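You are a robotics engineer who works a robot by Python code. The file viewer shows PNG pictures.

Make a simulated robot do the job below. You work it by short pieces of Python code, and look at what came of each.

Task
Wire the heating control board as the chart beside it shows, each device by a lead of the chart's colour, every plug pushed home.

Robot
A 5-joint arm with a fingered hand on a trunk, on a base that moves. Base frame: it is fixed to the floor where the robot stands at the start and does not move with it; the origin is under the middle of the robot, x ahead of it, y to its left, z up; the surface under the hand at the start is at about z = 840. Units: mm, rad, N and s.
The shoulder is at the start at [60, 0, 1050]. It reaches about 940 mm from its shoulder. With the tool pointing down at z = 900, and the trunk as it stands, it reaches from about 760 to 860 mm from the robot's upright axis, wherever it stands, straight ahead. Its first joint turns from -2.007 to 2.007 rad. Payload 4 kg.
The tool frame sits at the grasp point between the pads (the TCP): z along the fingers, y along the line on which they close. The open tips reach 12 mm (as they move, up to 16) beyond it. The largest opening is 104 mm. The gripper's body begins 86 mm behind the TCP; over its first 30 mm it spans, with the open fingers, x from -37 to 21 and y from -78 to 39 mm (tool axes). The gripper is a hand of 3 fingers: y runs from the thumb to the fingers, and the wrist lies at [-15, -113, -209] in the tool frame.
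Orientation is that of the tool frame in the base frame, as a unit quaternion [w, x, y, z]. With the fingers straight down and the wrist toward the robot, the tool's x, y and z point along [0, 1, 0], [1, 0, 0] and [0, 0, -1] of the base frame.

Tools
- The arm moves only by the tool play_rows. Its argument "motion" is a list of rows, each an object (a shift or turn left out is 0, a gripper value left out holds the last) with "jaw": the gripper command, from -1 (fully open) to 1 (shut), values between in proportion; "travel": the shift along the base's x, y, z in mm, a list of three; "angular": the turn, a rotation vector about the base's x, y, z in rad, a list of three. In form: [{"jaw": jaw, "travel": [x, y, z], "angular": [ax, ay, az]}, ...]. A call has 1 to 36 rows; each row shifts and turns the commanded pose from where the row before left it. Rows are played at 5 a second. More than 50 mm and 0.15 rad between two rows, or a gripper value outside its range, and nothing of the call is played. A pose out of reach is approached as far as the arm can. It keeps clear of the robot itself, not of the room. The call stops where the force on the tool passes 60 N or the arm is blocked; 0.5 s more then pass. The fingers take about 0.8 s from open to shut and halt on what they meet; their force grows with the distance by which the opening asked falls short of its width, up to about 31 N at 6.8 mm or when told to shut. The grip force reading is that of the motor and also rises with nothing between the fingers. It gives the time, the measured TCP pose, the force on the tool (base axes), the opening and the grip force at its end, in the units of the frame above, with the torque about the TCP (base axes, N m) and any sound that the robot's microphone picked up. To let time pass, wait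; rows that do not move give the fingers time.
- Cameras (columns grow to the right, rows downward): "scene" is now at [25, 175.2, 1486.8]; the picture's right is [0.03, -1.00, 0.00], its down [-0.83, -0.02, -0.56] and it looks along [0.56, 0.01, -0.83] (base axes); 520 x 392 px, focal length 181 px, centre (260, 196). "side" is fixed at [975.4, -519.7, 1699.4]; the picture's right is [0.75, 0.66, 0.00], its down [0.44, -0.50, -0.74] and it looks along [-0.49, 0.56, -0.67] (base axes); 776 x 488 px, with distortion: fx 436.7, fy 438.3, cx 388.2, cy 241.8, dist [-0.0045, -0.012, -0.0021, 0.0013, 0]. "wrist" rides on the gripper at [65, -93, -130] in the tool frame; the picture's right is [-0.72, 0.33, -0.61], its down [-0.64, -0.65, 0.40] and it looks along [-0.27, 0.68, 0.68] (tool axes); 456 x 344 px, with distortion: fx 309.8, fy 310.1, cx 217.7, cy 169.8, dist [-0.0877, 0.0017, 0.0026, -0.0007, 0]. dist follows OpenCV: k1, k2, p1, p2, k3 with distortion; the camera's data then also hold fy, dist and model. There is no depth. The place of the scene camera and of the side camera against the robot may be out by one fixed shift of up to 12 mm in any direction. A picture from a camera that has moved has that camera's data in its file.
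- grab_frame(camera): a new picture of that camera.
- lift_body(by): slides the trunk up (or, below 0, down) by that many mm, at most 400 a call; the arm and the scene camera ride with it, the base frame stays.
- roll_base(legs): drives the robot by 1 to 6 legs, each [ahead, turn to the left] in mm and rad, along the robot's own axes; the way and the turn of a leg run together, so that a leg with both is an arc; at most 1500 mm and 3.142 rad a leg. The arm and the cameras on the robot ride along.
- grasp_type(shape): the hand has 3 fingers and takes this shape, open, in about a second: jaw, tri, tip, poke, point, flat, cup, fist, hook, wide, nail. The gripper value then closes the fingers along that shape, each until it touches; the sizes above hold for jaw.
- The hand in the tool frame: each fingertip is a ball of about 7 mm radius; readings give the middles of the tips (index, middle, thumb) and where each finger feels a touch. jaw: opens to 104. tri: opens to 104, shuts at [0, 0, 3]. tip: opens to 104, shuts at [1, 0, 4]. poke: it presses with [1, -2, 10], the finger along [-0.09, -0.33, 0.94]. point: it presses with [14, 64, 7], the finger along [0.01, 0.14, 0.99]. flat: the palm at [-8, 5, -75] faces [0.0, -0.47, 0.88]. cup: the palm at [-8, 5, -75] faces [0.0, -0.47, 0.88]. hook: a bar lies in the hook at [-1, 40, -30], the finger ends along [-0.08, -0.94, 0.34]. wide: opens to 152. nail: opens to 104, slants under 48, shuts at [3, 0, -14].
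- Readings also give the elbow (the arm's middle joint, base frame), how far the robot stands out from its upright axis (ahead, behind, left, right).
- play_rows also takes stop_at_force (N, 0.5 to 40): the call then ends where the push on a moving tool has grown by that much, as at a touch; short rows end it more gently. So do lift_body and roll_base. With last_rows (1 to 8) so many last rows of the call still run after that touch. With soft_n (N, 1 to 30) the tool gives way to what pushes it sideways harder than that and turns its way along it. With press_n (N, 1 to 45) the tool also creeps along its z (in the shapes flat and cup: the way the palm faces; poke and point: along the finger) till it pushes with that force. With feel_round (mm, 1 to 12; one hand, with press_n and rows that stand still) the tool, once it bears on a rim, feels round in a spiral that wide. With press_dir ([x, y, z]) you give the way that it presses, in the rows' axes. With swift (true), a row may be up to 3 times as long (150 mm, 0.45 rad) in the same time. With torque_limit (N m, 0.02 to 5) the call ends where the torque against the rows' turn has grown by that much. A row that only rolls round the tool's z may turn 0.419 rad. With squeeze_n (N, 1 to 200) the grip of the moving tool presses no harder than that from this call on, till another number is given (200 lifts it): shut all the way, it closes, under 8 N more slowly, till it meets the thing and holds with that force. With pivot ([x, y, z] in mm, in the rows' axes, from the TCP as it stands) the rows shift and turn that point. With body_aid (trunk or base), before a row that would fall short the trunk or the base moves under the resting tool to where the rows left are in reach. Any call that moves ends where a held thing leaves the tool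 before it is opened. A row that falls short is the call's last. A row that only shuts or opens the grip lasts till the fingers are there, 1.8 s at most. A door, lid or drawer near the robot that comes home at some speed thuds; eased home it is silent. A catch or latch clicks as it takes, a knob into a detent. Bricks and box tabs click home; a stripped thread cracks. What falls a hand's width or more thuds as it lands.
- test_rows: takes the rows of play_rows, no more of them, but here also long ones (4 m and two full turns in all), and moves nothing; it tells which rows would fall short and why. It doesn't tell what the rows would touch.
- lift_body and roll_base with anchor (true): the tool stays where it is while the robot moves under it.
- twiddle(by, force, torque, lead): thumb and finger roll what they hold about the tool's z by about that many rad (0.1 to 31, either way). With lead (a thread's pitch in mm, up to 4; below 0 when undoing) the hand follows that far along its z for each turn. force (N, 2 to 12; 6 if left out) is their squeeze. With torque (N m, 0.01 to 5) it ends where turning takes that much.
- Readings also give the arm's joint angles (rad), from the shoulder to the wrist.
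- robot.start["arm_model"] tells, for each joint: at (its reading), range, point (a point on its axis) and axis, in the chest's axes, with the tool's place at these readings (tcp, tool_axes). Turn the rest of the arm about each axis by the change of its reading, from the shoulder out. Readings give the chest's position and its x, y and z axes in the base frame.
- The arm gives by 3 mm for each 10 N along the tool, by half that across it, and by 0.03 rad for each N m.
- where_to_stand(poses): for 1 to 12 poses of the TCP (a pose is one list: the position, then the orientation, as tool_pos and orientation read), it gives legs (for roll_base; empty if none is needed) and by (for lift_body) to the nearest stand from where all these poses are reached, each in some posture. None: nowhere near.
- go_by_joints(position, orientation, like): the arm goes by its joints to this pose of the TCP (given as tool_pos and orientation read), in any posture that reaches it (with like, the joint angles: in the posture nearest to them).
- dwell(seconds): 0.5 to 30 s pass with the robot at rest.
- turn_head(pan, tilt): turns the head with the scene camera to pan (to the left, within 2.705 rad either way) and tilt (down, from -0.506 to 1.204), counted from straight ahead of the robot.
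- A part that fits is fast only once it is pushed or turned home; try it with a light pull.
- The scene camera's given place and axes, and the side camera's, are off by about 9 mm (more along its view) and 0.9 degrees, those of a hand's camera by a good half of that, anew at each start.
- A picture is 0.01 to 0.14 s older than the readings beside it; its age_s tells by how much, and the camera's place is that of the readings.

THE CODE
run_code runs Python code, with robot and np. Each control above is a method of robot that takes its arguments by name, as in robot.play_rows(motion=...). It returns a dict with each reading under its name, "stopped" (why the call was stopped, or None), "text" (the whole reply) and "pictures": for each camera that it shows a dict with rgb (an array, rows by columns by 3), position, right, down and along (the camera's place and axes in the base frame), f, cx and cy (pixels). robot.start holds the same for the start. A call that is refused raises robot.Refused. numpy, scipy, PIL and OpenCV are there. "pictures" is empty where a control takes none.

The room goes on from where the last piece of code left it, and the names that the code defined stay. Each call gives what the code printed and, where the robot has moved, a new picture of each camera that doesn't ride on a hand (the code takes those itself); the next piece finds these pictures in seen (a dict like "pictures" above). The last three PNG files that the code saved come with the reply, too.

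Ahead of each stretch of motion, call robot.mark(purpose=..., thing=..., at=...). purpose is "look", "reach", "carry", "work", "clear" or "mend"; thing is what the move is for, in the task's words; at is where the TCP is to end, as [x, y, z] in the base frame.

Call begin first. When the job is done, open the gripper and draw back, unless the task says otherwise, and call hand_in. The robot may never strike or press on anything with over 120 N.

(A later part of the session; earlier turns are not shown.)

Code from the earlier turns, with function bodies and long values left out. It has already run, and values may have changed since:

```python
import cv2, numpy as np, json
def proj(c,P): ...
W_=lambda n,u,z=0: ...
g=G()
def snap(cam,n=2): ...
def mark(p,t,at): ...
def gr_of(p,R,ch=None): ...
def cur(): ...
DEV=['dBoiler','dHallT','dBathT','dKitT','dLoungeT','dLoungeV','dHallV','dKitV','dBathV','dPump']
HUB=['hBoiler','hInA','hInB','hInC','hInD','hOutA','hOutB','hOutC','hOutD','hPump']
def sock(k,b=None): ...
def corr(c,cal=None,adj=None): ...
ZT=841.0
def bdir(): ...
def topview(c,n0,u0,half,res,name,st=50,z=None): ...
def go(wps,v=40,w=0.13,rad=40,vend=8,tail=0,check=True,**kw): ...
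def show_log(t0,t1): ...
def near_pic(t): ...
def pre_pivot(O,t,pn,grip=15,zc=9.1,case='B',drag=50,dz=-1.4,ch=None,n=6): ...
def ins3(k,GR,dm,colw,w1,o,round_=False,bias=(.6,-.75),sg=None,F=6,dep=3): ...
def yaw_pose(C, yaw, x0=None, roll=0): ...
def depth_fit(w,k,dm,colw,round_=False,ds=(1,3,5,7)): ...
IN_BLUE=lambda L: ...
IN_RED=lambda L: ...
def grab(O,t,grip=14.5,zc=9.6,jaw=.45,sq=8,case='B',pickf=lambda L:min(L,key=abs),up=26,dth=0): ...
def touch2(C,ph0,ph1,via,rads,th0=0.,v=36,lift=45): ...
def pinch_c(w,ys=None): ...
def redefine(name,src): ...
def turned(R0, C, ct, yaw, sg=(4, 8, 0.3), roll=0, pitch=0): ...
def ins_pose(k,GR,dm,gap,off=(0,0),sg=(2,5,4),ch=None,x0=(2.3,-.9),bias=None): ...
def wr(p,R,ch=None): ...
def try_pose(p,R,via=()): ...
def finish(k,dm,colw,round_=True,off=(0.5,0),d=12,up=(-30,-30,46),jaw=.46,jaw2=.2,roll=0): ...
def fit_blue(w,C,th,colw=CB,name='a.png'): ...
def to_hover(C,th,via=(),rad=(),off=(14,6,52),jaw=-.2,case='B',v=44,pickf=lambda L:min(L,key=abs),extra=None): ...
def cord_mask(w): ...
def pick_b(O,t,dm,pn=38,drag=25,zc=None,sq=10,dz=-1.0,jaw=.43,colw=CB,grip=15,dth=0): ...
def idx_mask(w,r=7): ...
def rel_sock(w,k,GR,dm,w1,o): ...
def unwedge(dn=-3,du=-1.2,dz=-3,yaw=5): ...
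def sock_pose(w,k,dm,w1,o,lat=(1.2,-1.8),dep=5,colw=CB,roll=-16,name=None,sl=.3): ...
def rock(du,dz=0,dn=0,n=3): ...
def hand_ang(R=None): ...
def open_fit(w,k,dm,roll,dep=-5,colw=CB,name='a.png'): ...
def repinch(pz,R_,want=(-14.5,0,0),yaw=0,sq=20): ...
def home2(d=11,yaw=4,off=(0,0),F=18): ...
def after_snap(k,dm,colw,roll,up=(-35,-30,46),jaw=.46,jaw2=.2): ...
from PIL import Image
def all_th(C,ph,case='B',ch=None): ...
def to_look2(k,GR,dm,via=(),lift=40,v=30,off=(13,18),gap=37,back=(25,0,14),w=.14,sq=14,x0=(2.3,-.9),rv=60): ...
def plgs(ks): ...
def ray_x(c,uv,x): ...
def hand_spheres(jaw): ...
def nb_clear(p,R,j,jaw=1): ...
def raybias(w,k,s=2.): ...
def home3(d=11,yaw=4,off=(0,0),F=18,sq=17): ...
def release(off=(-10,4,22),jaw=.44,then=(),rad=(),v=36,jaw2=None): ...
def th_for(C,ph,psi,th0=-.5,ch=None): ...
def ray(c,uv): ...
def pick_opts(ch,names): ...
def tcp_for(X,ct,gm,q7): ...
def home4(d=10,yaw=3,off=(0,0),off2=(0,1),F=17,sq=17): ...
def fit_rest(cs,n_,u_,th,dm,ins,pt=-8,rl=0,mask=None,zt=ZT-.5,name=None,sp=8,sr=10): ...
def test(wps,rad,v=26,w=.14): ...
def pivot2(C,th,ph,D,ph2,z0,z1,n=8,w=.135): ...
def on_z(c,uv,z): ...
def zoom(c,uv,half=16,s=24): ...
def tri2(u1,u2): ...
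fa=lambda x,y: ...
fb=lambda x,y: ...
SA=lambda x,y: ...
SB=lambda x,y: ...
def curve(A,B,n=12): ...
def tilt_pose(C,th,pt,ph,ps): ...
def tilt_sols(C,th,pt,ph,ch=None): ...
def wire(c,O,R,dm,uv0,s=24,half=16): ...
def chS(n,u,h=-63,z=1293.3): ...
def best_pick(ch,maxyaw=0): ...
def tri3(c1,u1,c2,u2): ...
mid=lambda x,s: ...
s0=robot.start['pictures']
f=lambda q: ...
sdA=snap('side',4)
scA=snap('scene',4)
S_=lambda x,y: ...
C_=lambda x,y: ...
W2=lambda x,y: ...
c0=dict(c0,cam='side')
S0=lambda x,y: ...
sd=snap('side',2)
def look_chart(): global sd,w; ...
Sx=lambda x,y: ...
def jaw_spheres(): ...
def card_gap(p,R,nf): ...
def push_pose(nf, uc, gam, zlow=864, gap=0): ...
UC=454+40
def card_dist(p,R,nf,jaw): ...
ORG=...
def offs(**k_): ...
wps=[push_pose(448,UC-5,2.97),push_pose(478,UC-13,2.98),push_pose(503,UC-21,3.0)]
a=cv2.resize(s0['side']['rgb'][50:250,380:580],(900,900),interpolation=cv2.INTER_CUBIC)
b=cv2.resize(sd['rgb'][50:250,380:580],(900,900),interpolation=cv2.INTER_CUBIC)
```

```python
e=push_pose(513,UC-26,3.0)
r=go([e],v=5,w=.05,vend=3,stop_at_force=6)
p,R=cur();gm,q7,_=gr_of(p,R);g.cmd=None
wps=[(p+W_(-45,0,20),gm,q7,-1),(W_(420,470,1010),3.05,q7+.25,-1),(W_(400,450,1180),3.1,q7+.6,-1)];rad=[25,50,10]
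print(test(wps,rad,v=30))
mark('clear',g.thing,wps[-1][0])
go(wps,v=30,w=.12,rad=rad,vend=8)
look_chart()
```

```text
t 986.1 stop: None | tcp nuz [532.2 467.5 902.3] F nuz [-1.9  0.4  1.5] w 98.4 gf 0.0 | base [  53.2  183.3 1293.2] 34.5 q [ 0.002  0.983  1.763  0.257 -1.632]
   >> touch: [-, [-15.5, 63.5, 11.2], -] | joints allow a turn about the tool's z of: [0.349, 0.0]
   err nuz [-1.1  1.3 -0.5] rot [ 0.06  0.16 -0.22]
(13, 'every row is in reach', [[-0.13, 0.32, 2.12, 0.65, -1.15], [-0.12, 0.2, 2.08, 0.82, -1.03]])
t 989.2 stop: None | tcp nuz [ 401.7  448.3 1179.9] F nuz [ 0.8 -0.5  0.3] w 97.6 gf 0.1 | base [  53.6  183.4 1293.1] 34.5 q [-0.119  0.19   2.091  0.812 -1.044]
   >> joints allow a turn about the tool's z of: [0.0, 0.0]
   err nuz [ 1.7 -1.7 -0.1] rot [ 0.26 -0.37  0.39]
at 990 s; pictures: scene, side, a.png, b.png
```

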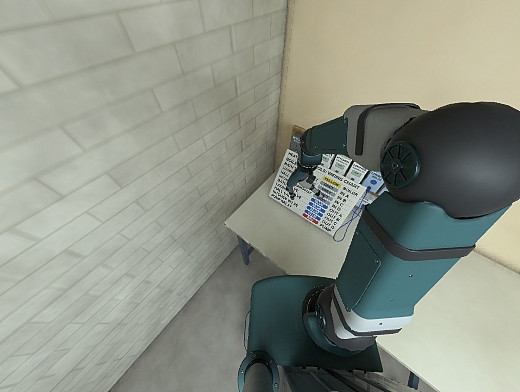

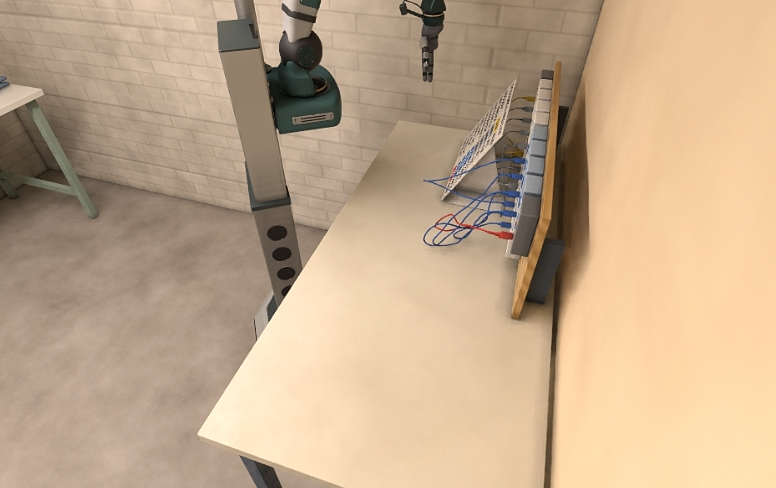

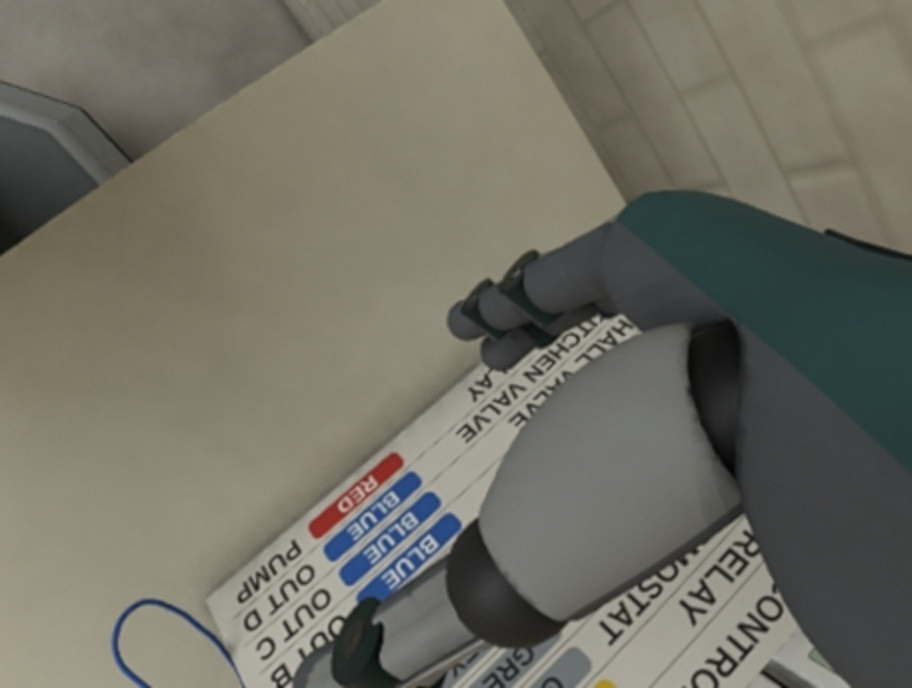

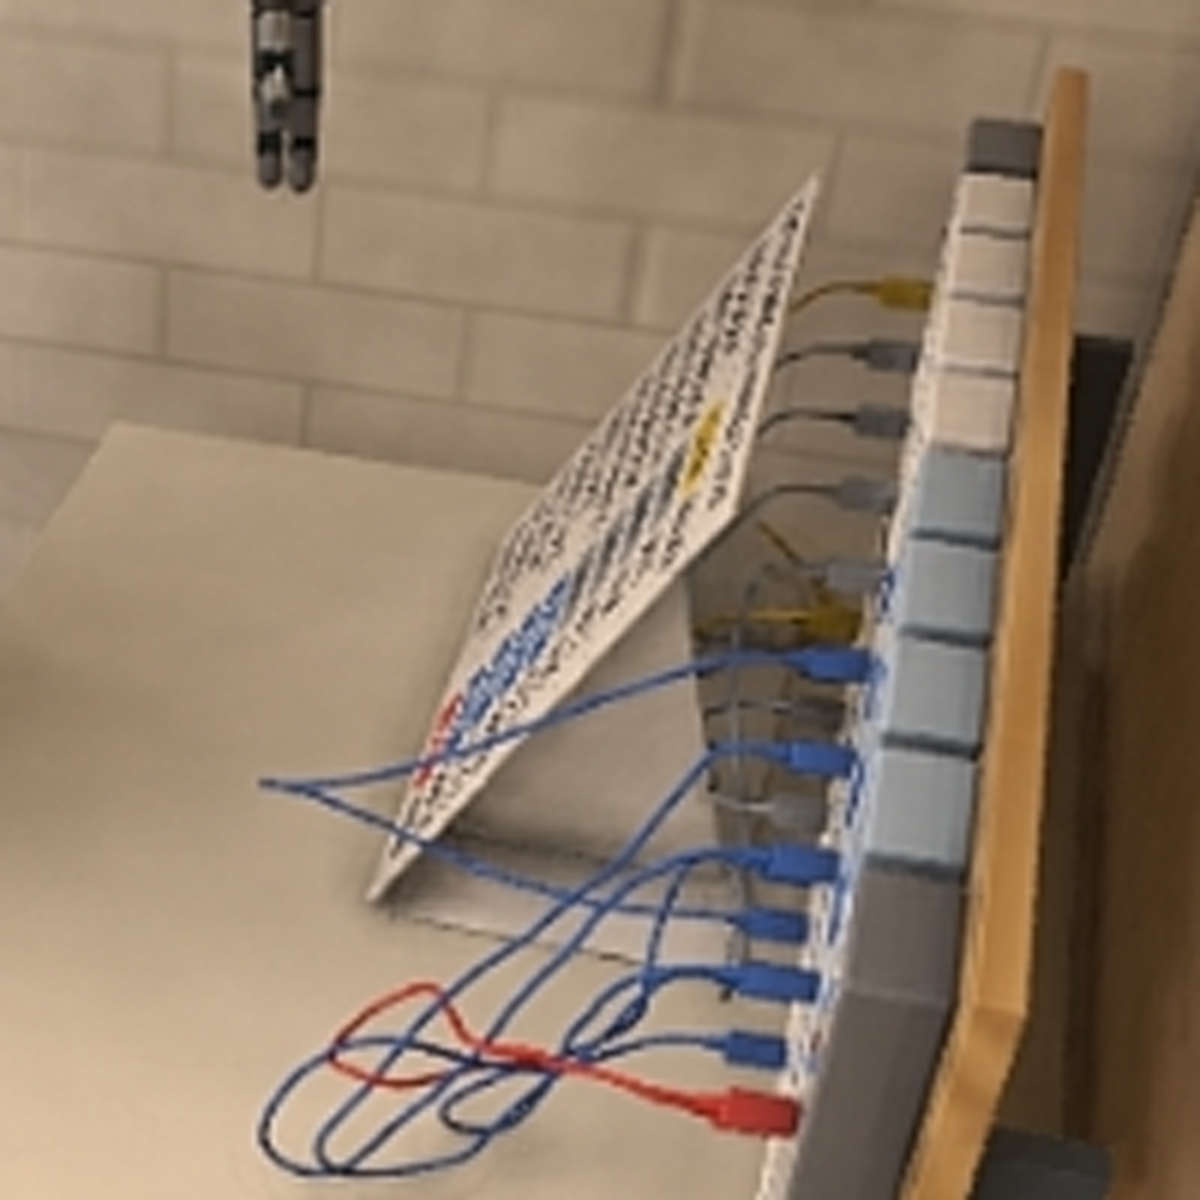

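```python
offs(BR=(368,901),TL=(817,173),TR=(738,517))
sd=snap('side',6)
cut=lambda c:cv2.resize(c['rgb'][90:250,485:545],None,fx=8,fy=8,interpolation=cv2.INTER_CUBIC)
A,B=cut(sdA),cut(sd);Cc=B.copy();cs=corr(sd)
for j in DEV+HUB:
    for d_,col in ((0,(0,255,0)),(27,(255,0,255))):
        uv=(proj(cs,sock(j)-bdir()*d_)[0]+.5-[485,90])*8;cv2.circle(Cc,(int(uv[0]),int(uv[1])),3,col,-1)
Image.fromarray(np.hstack([A,B,Cc])).save('a.png')
c0s=dict(s0['scene'],cam='scene');c0s.update({k_:scA[k_] for k_ in scA if k_ not in c0s})
topview(c0,470,-110,460,.75,'b.png',st=100,z=ZT+3)
```

```text
BR [514.2 277.6 843. ] offset [-17.  29.]
TL [ 669.9  688.7 1102. ] offset [-14.  20.]
TR [ 667.7  270.1 1102. ] offset [-12.  25.]
at 993 s; pictures: a.png, b.png
```

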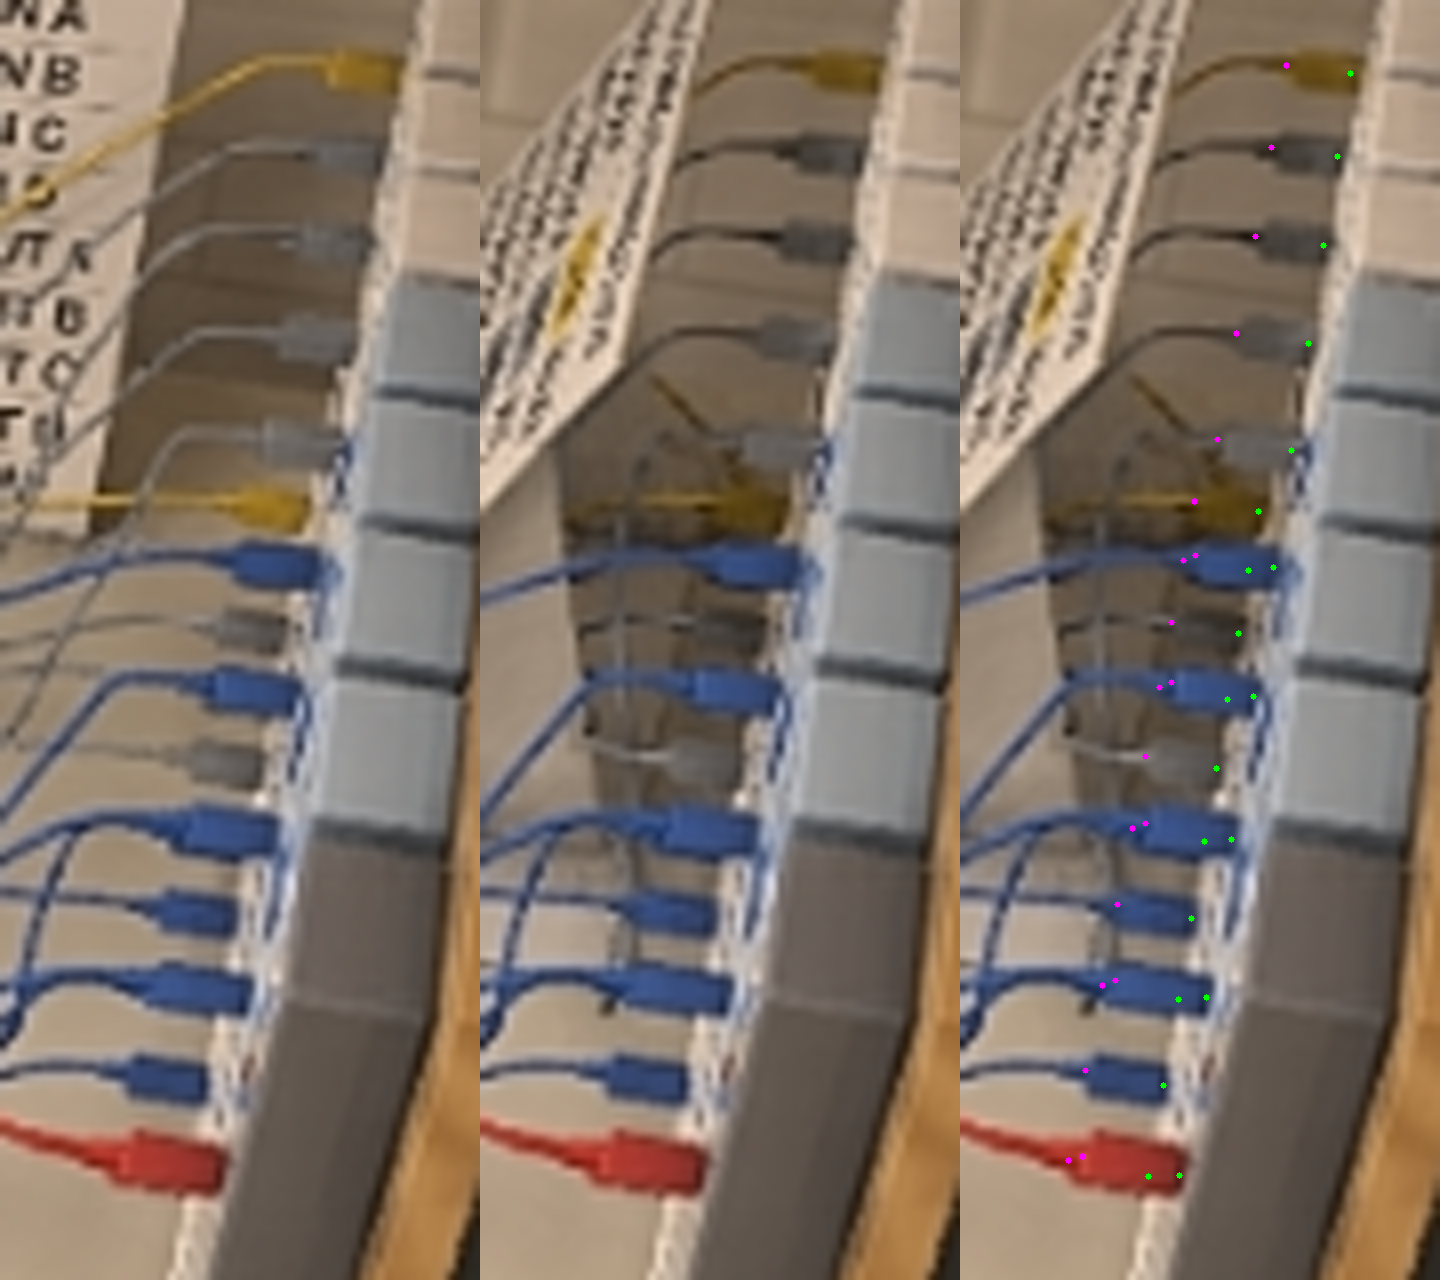

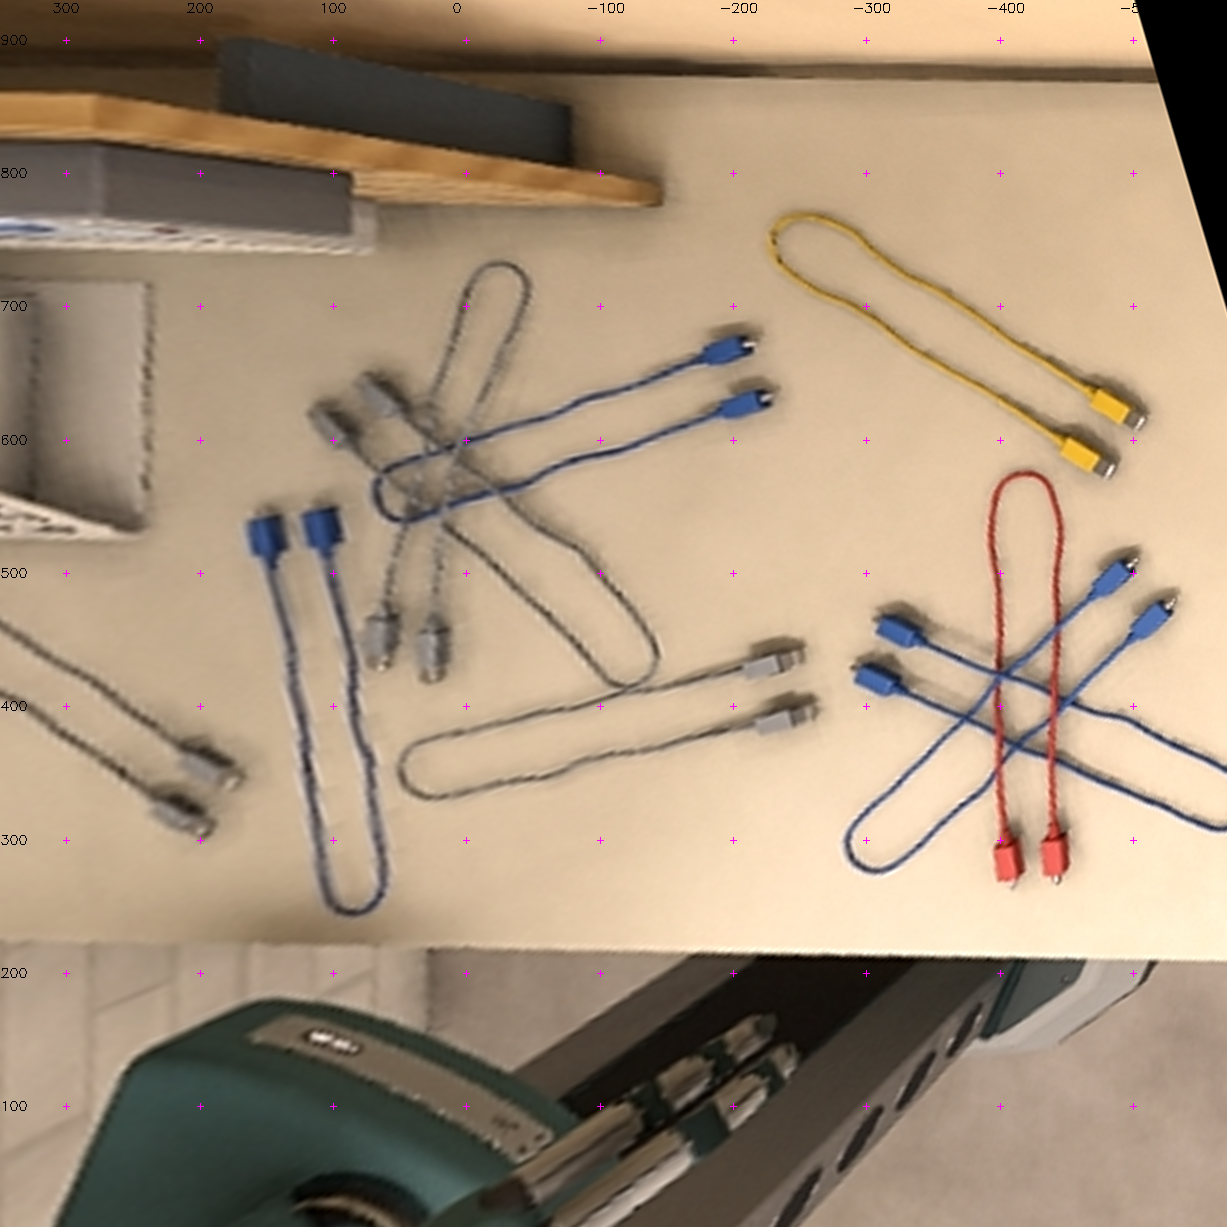

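```python
L=[(c['id'],c['r']['time_s']) for c in g.pics if c['cam']=='wrist' and c['r']['time_s']>740];print(L)
def near(t): return min((c for c in g.pics if c['cam']=='wrist'),key=lambda c:abs(c['r']['time_s']-t))
up=lambda c,x0,y0,w_,h_,s:cv2.resize(np.clip((c['rgb'][y0:y0+h_,x0:x0+w_].astype(float)-15)*1.35,0,255).astype(np.uint8),None,fx=s,fy=s,interpolation=cv2.INTER_CUBIC)
Image.fromarray(up(near(855.1),10,0,270,200,5.5)).save('a.png')
Image.fromarray(up(near(878.9),80,0,240,170,6)).save('b.png')
Image.fromarray(up(near(888.3),110,0,200,150,7)).save('c.png')
```

```text
[(353, 740.6), (354, 744.2), (356, 746.3), (357, 748.4), (358, 750.1), (360, 750.1), (361, 750.9), (362, 751.5), (363, 755.3), (364, 759.0), (366, 760.5), (367, 760.5), (368, 763.5), (369, 764.8), (370, 766.4), (371, 767.8), (372, 770.2), (373, 773.5), (374, 781.9), (376, 789.1), (377, 791.4), (378, 792.7), (379, 793.5), (381, 797.8), (382, 804.4), (383, 805.6), (385, 807.5), (387, 808.7), (389, 810.6), (390, 811.4), (391, 816.7), (393, 819.8), (395, 822.4), (396, 824.3), (397, 825.7), (398, 830.6), (401, 834.8), (403, 836.3), (404, 838.0), (405, 841.8), (406, 845.0), (408, 845.0), (411, 846.8), (412, 848.8), (413, 850.1), (414, 850.7), (415, 851.4), (416, 852.4), (417, 855.1), (419, 859.1), (420, 861.3), (421, 865.0), (422, 868.0), (424, 870.4), (425, 873.0), (426, 875.4), (427, 878.9), (428, 881.4), (429, 883.3), (430, 884.8), (431, 885.6), (432, 888.3), (435, 895.5), (437, 897.6), (438, 899.9), (439, 902.8), (440, 905.4), (441, 908.8), (444, 910.9), (445, 912.9), (446, 914.4), (447, 915.9), (449, 917.5), (451, 918.5), (453, 919.3), (455, 921.9), (457, 924.0), (458, 925.1), (459, 928.6), (462, 939.5), (465, 944.5), (467, 947.9), (468, 950.9), (470, 955.9), (473, 960.2), (475, 962.7), (477, 968.7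), (479, 974.9), (481, 982.1), (483, 989.2)]
at 993 s; pictures: a.png, b.png, c.png
```

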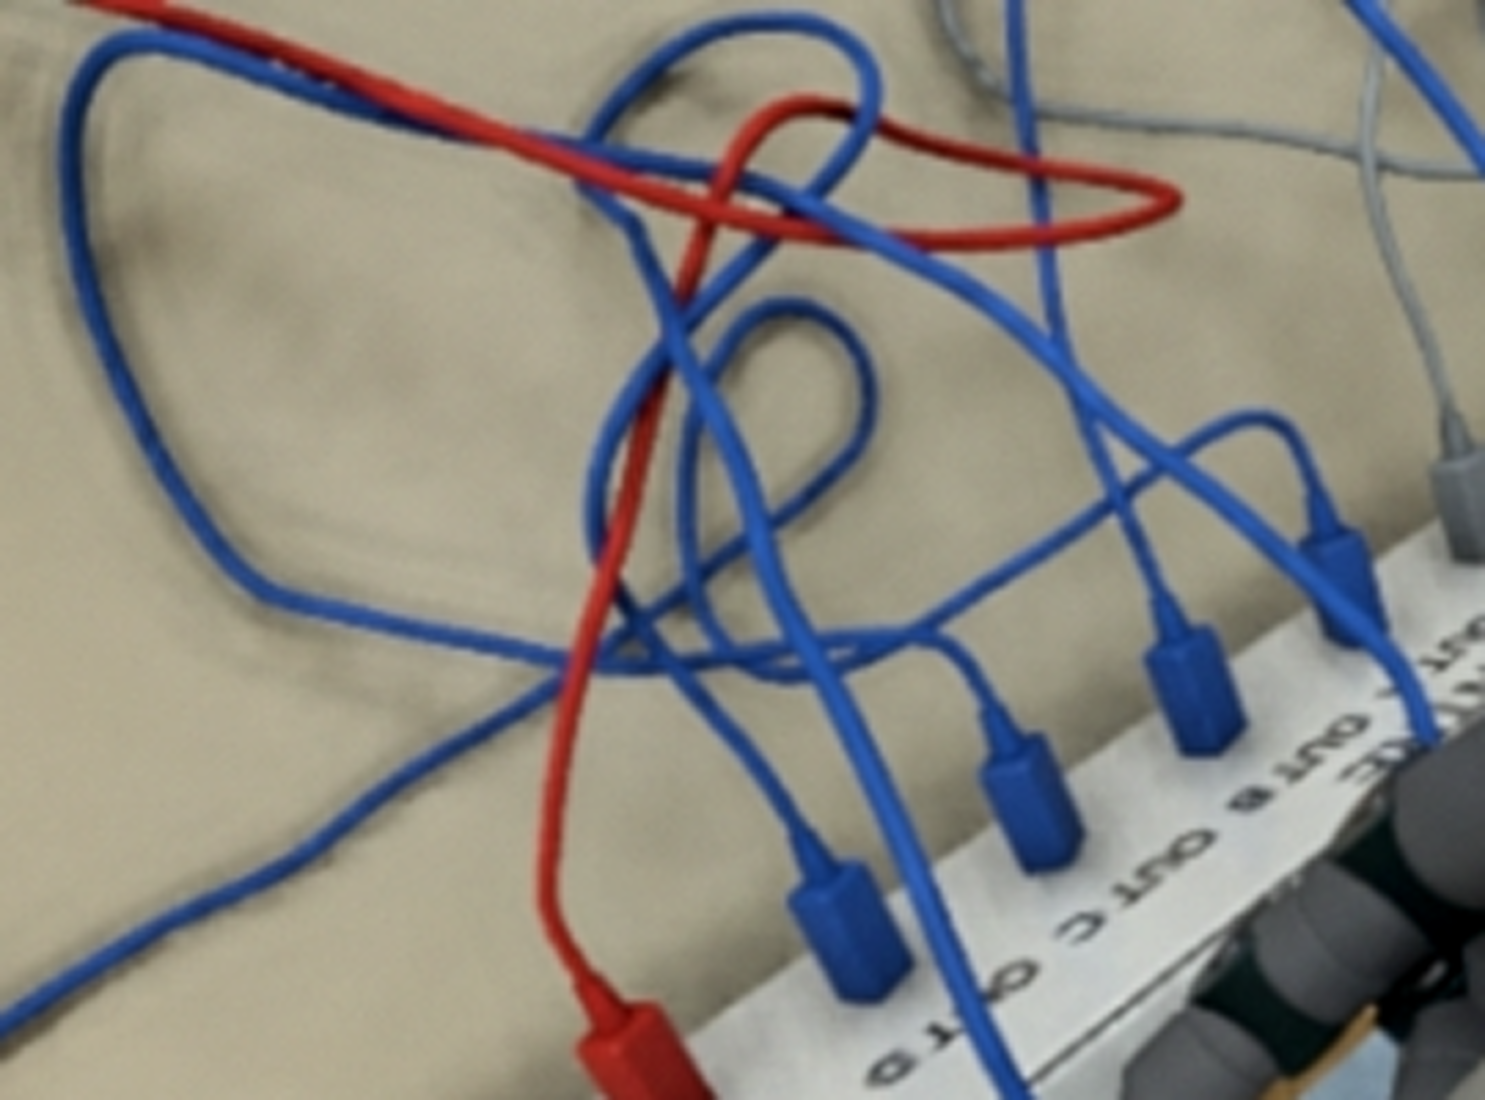

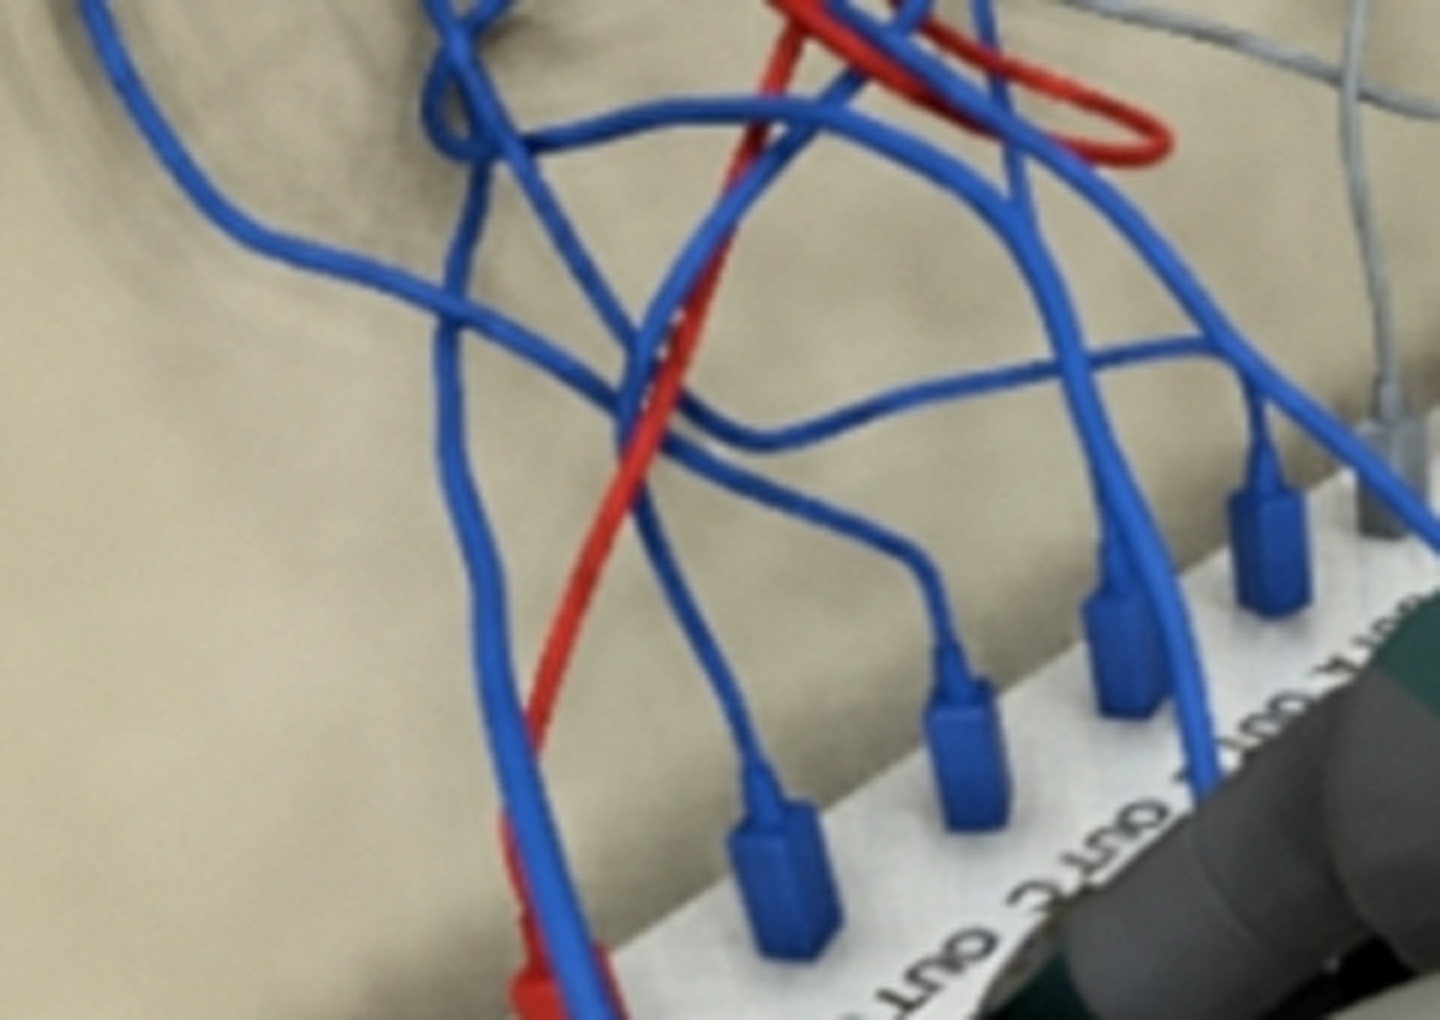

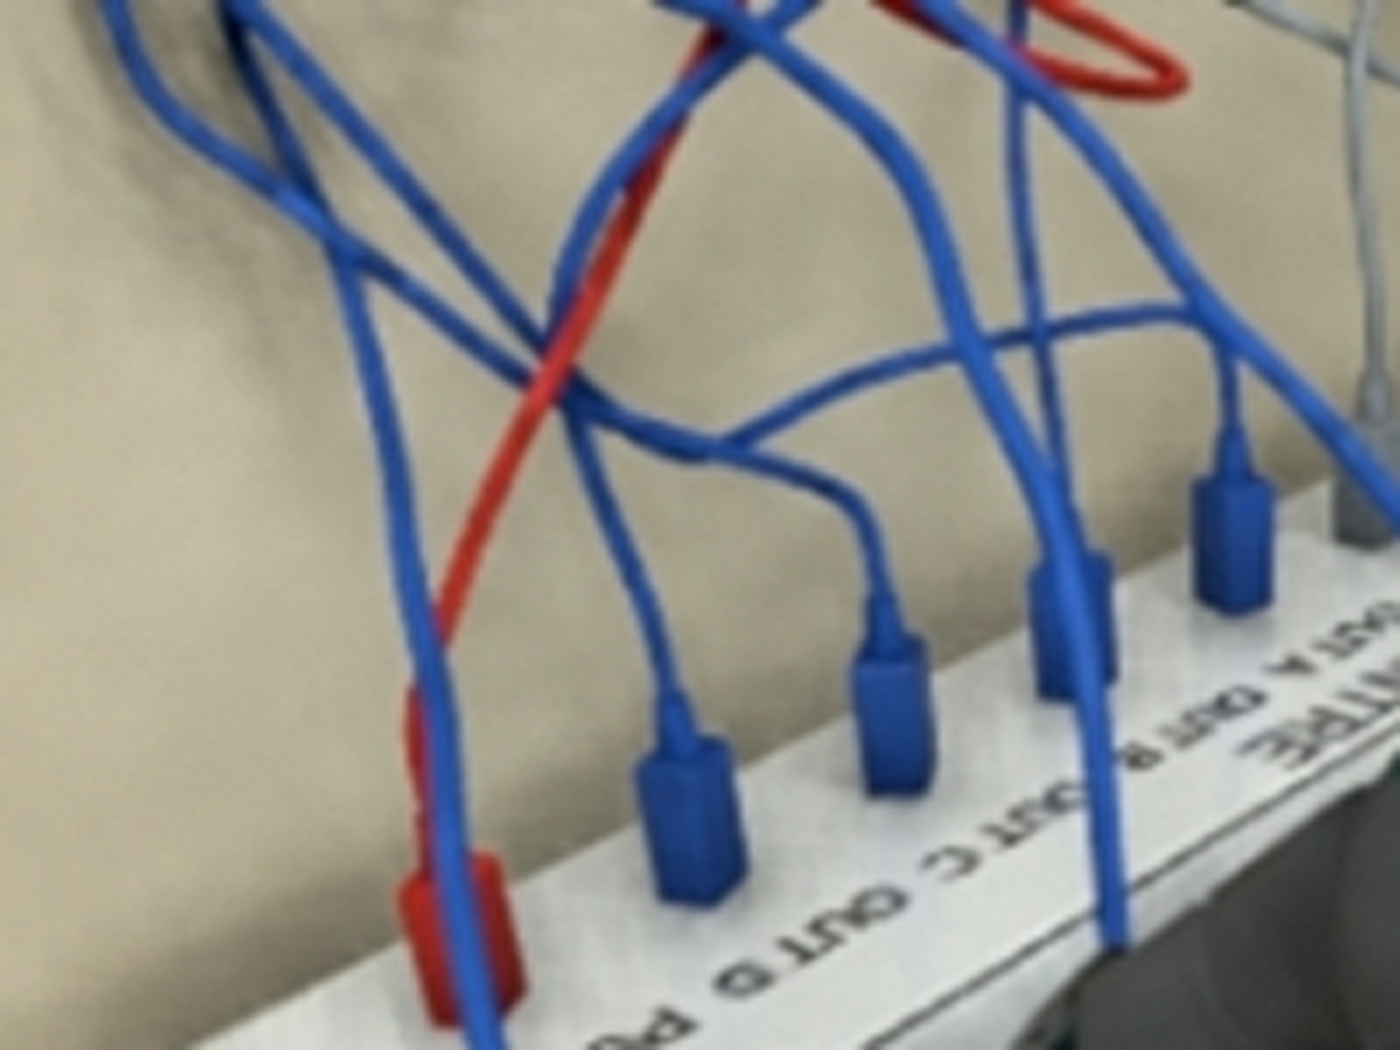

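Request:
hand_in()

```text
Handed in.
```

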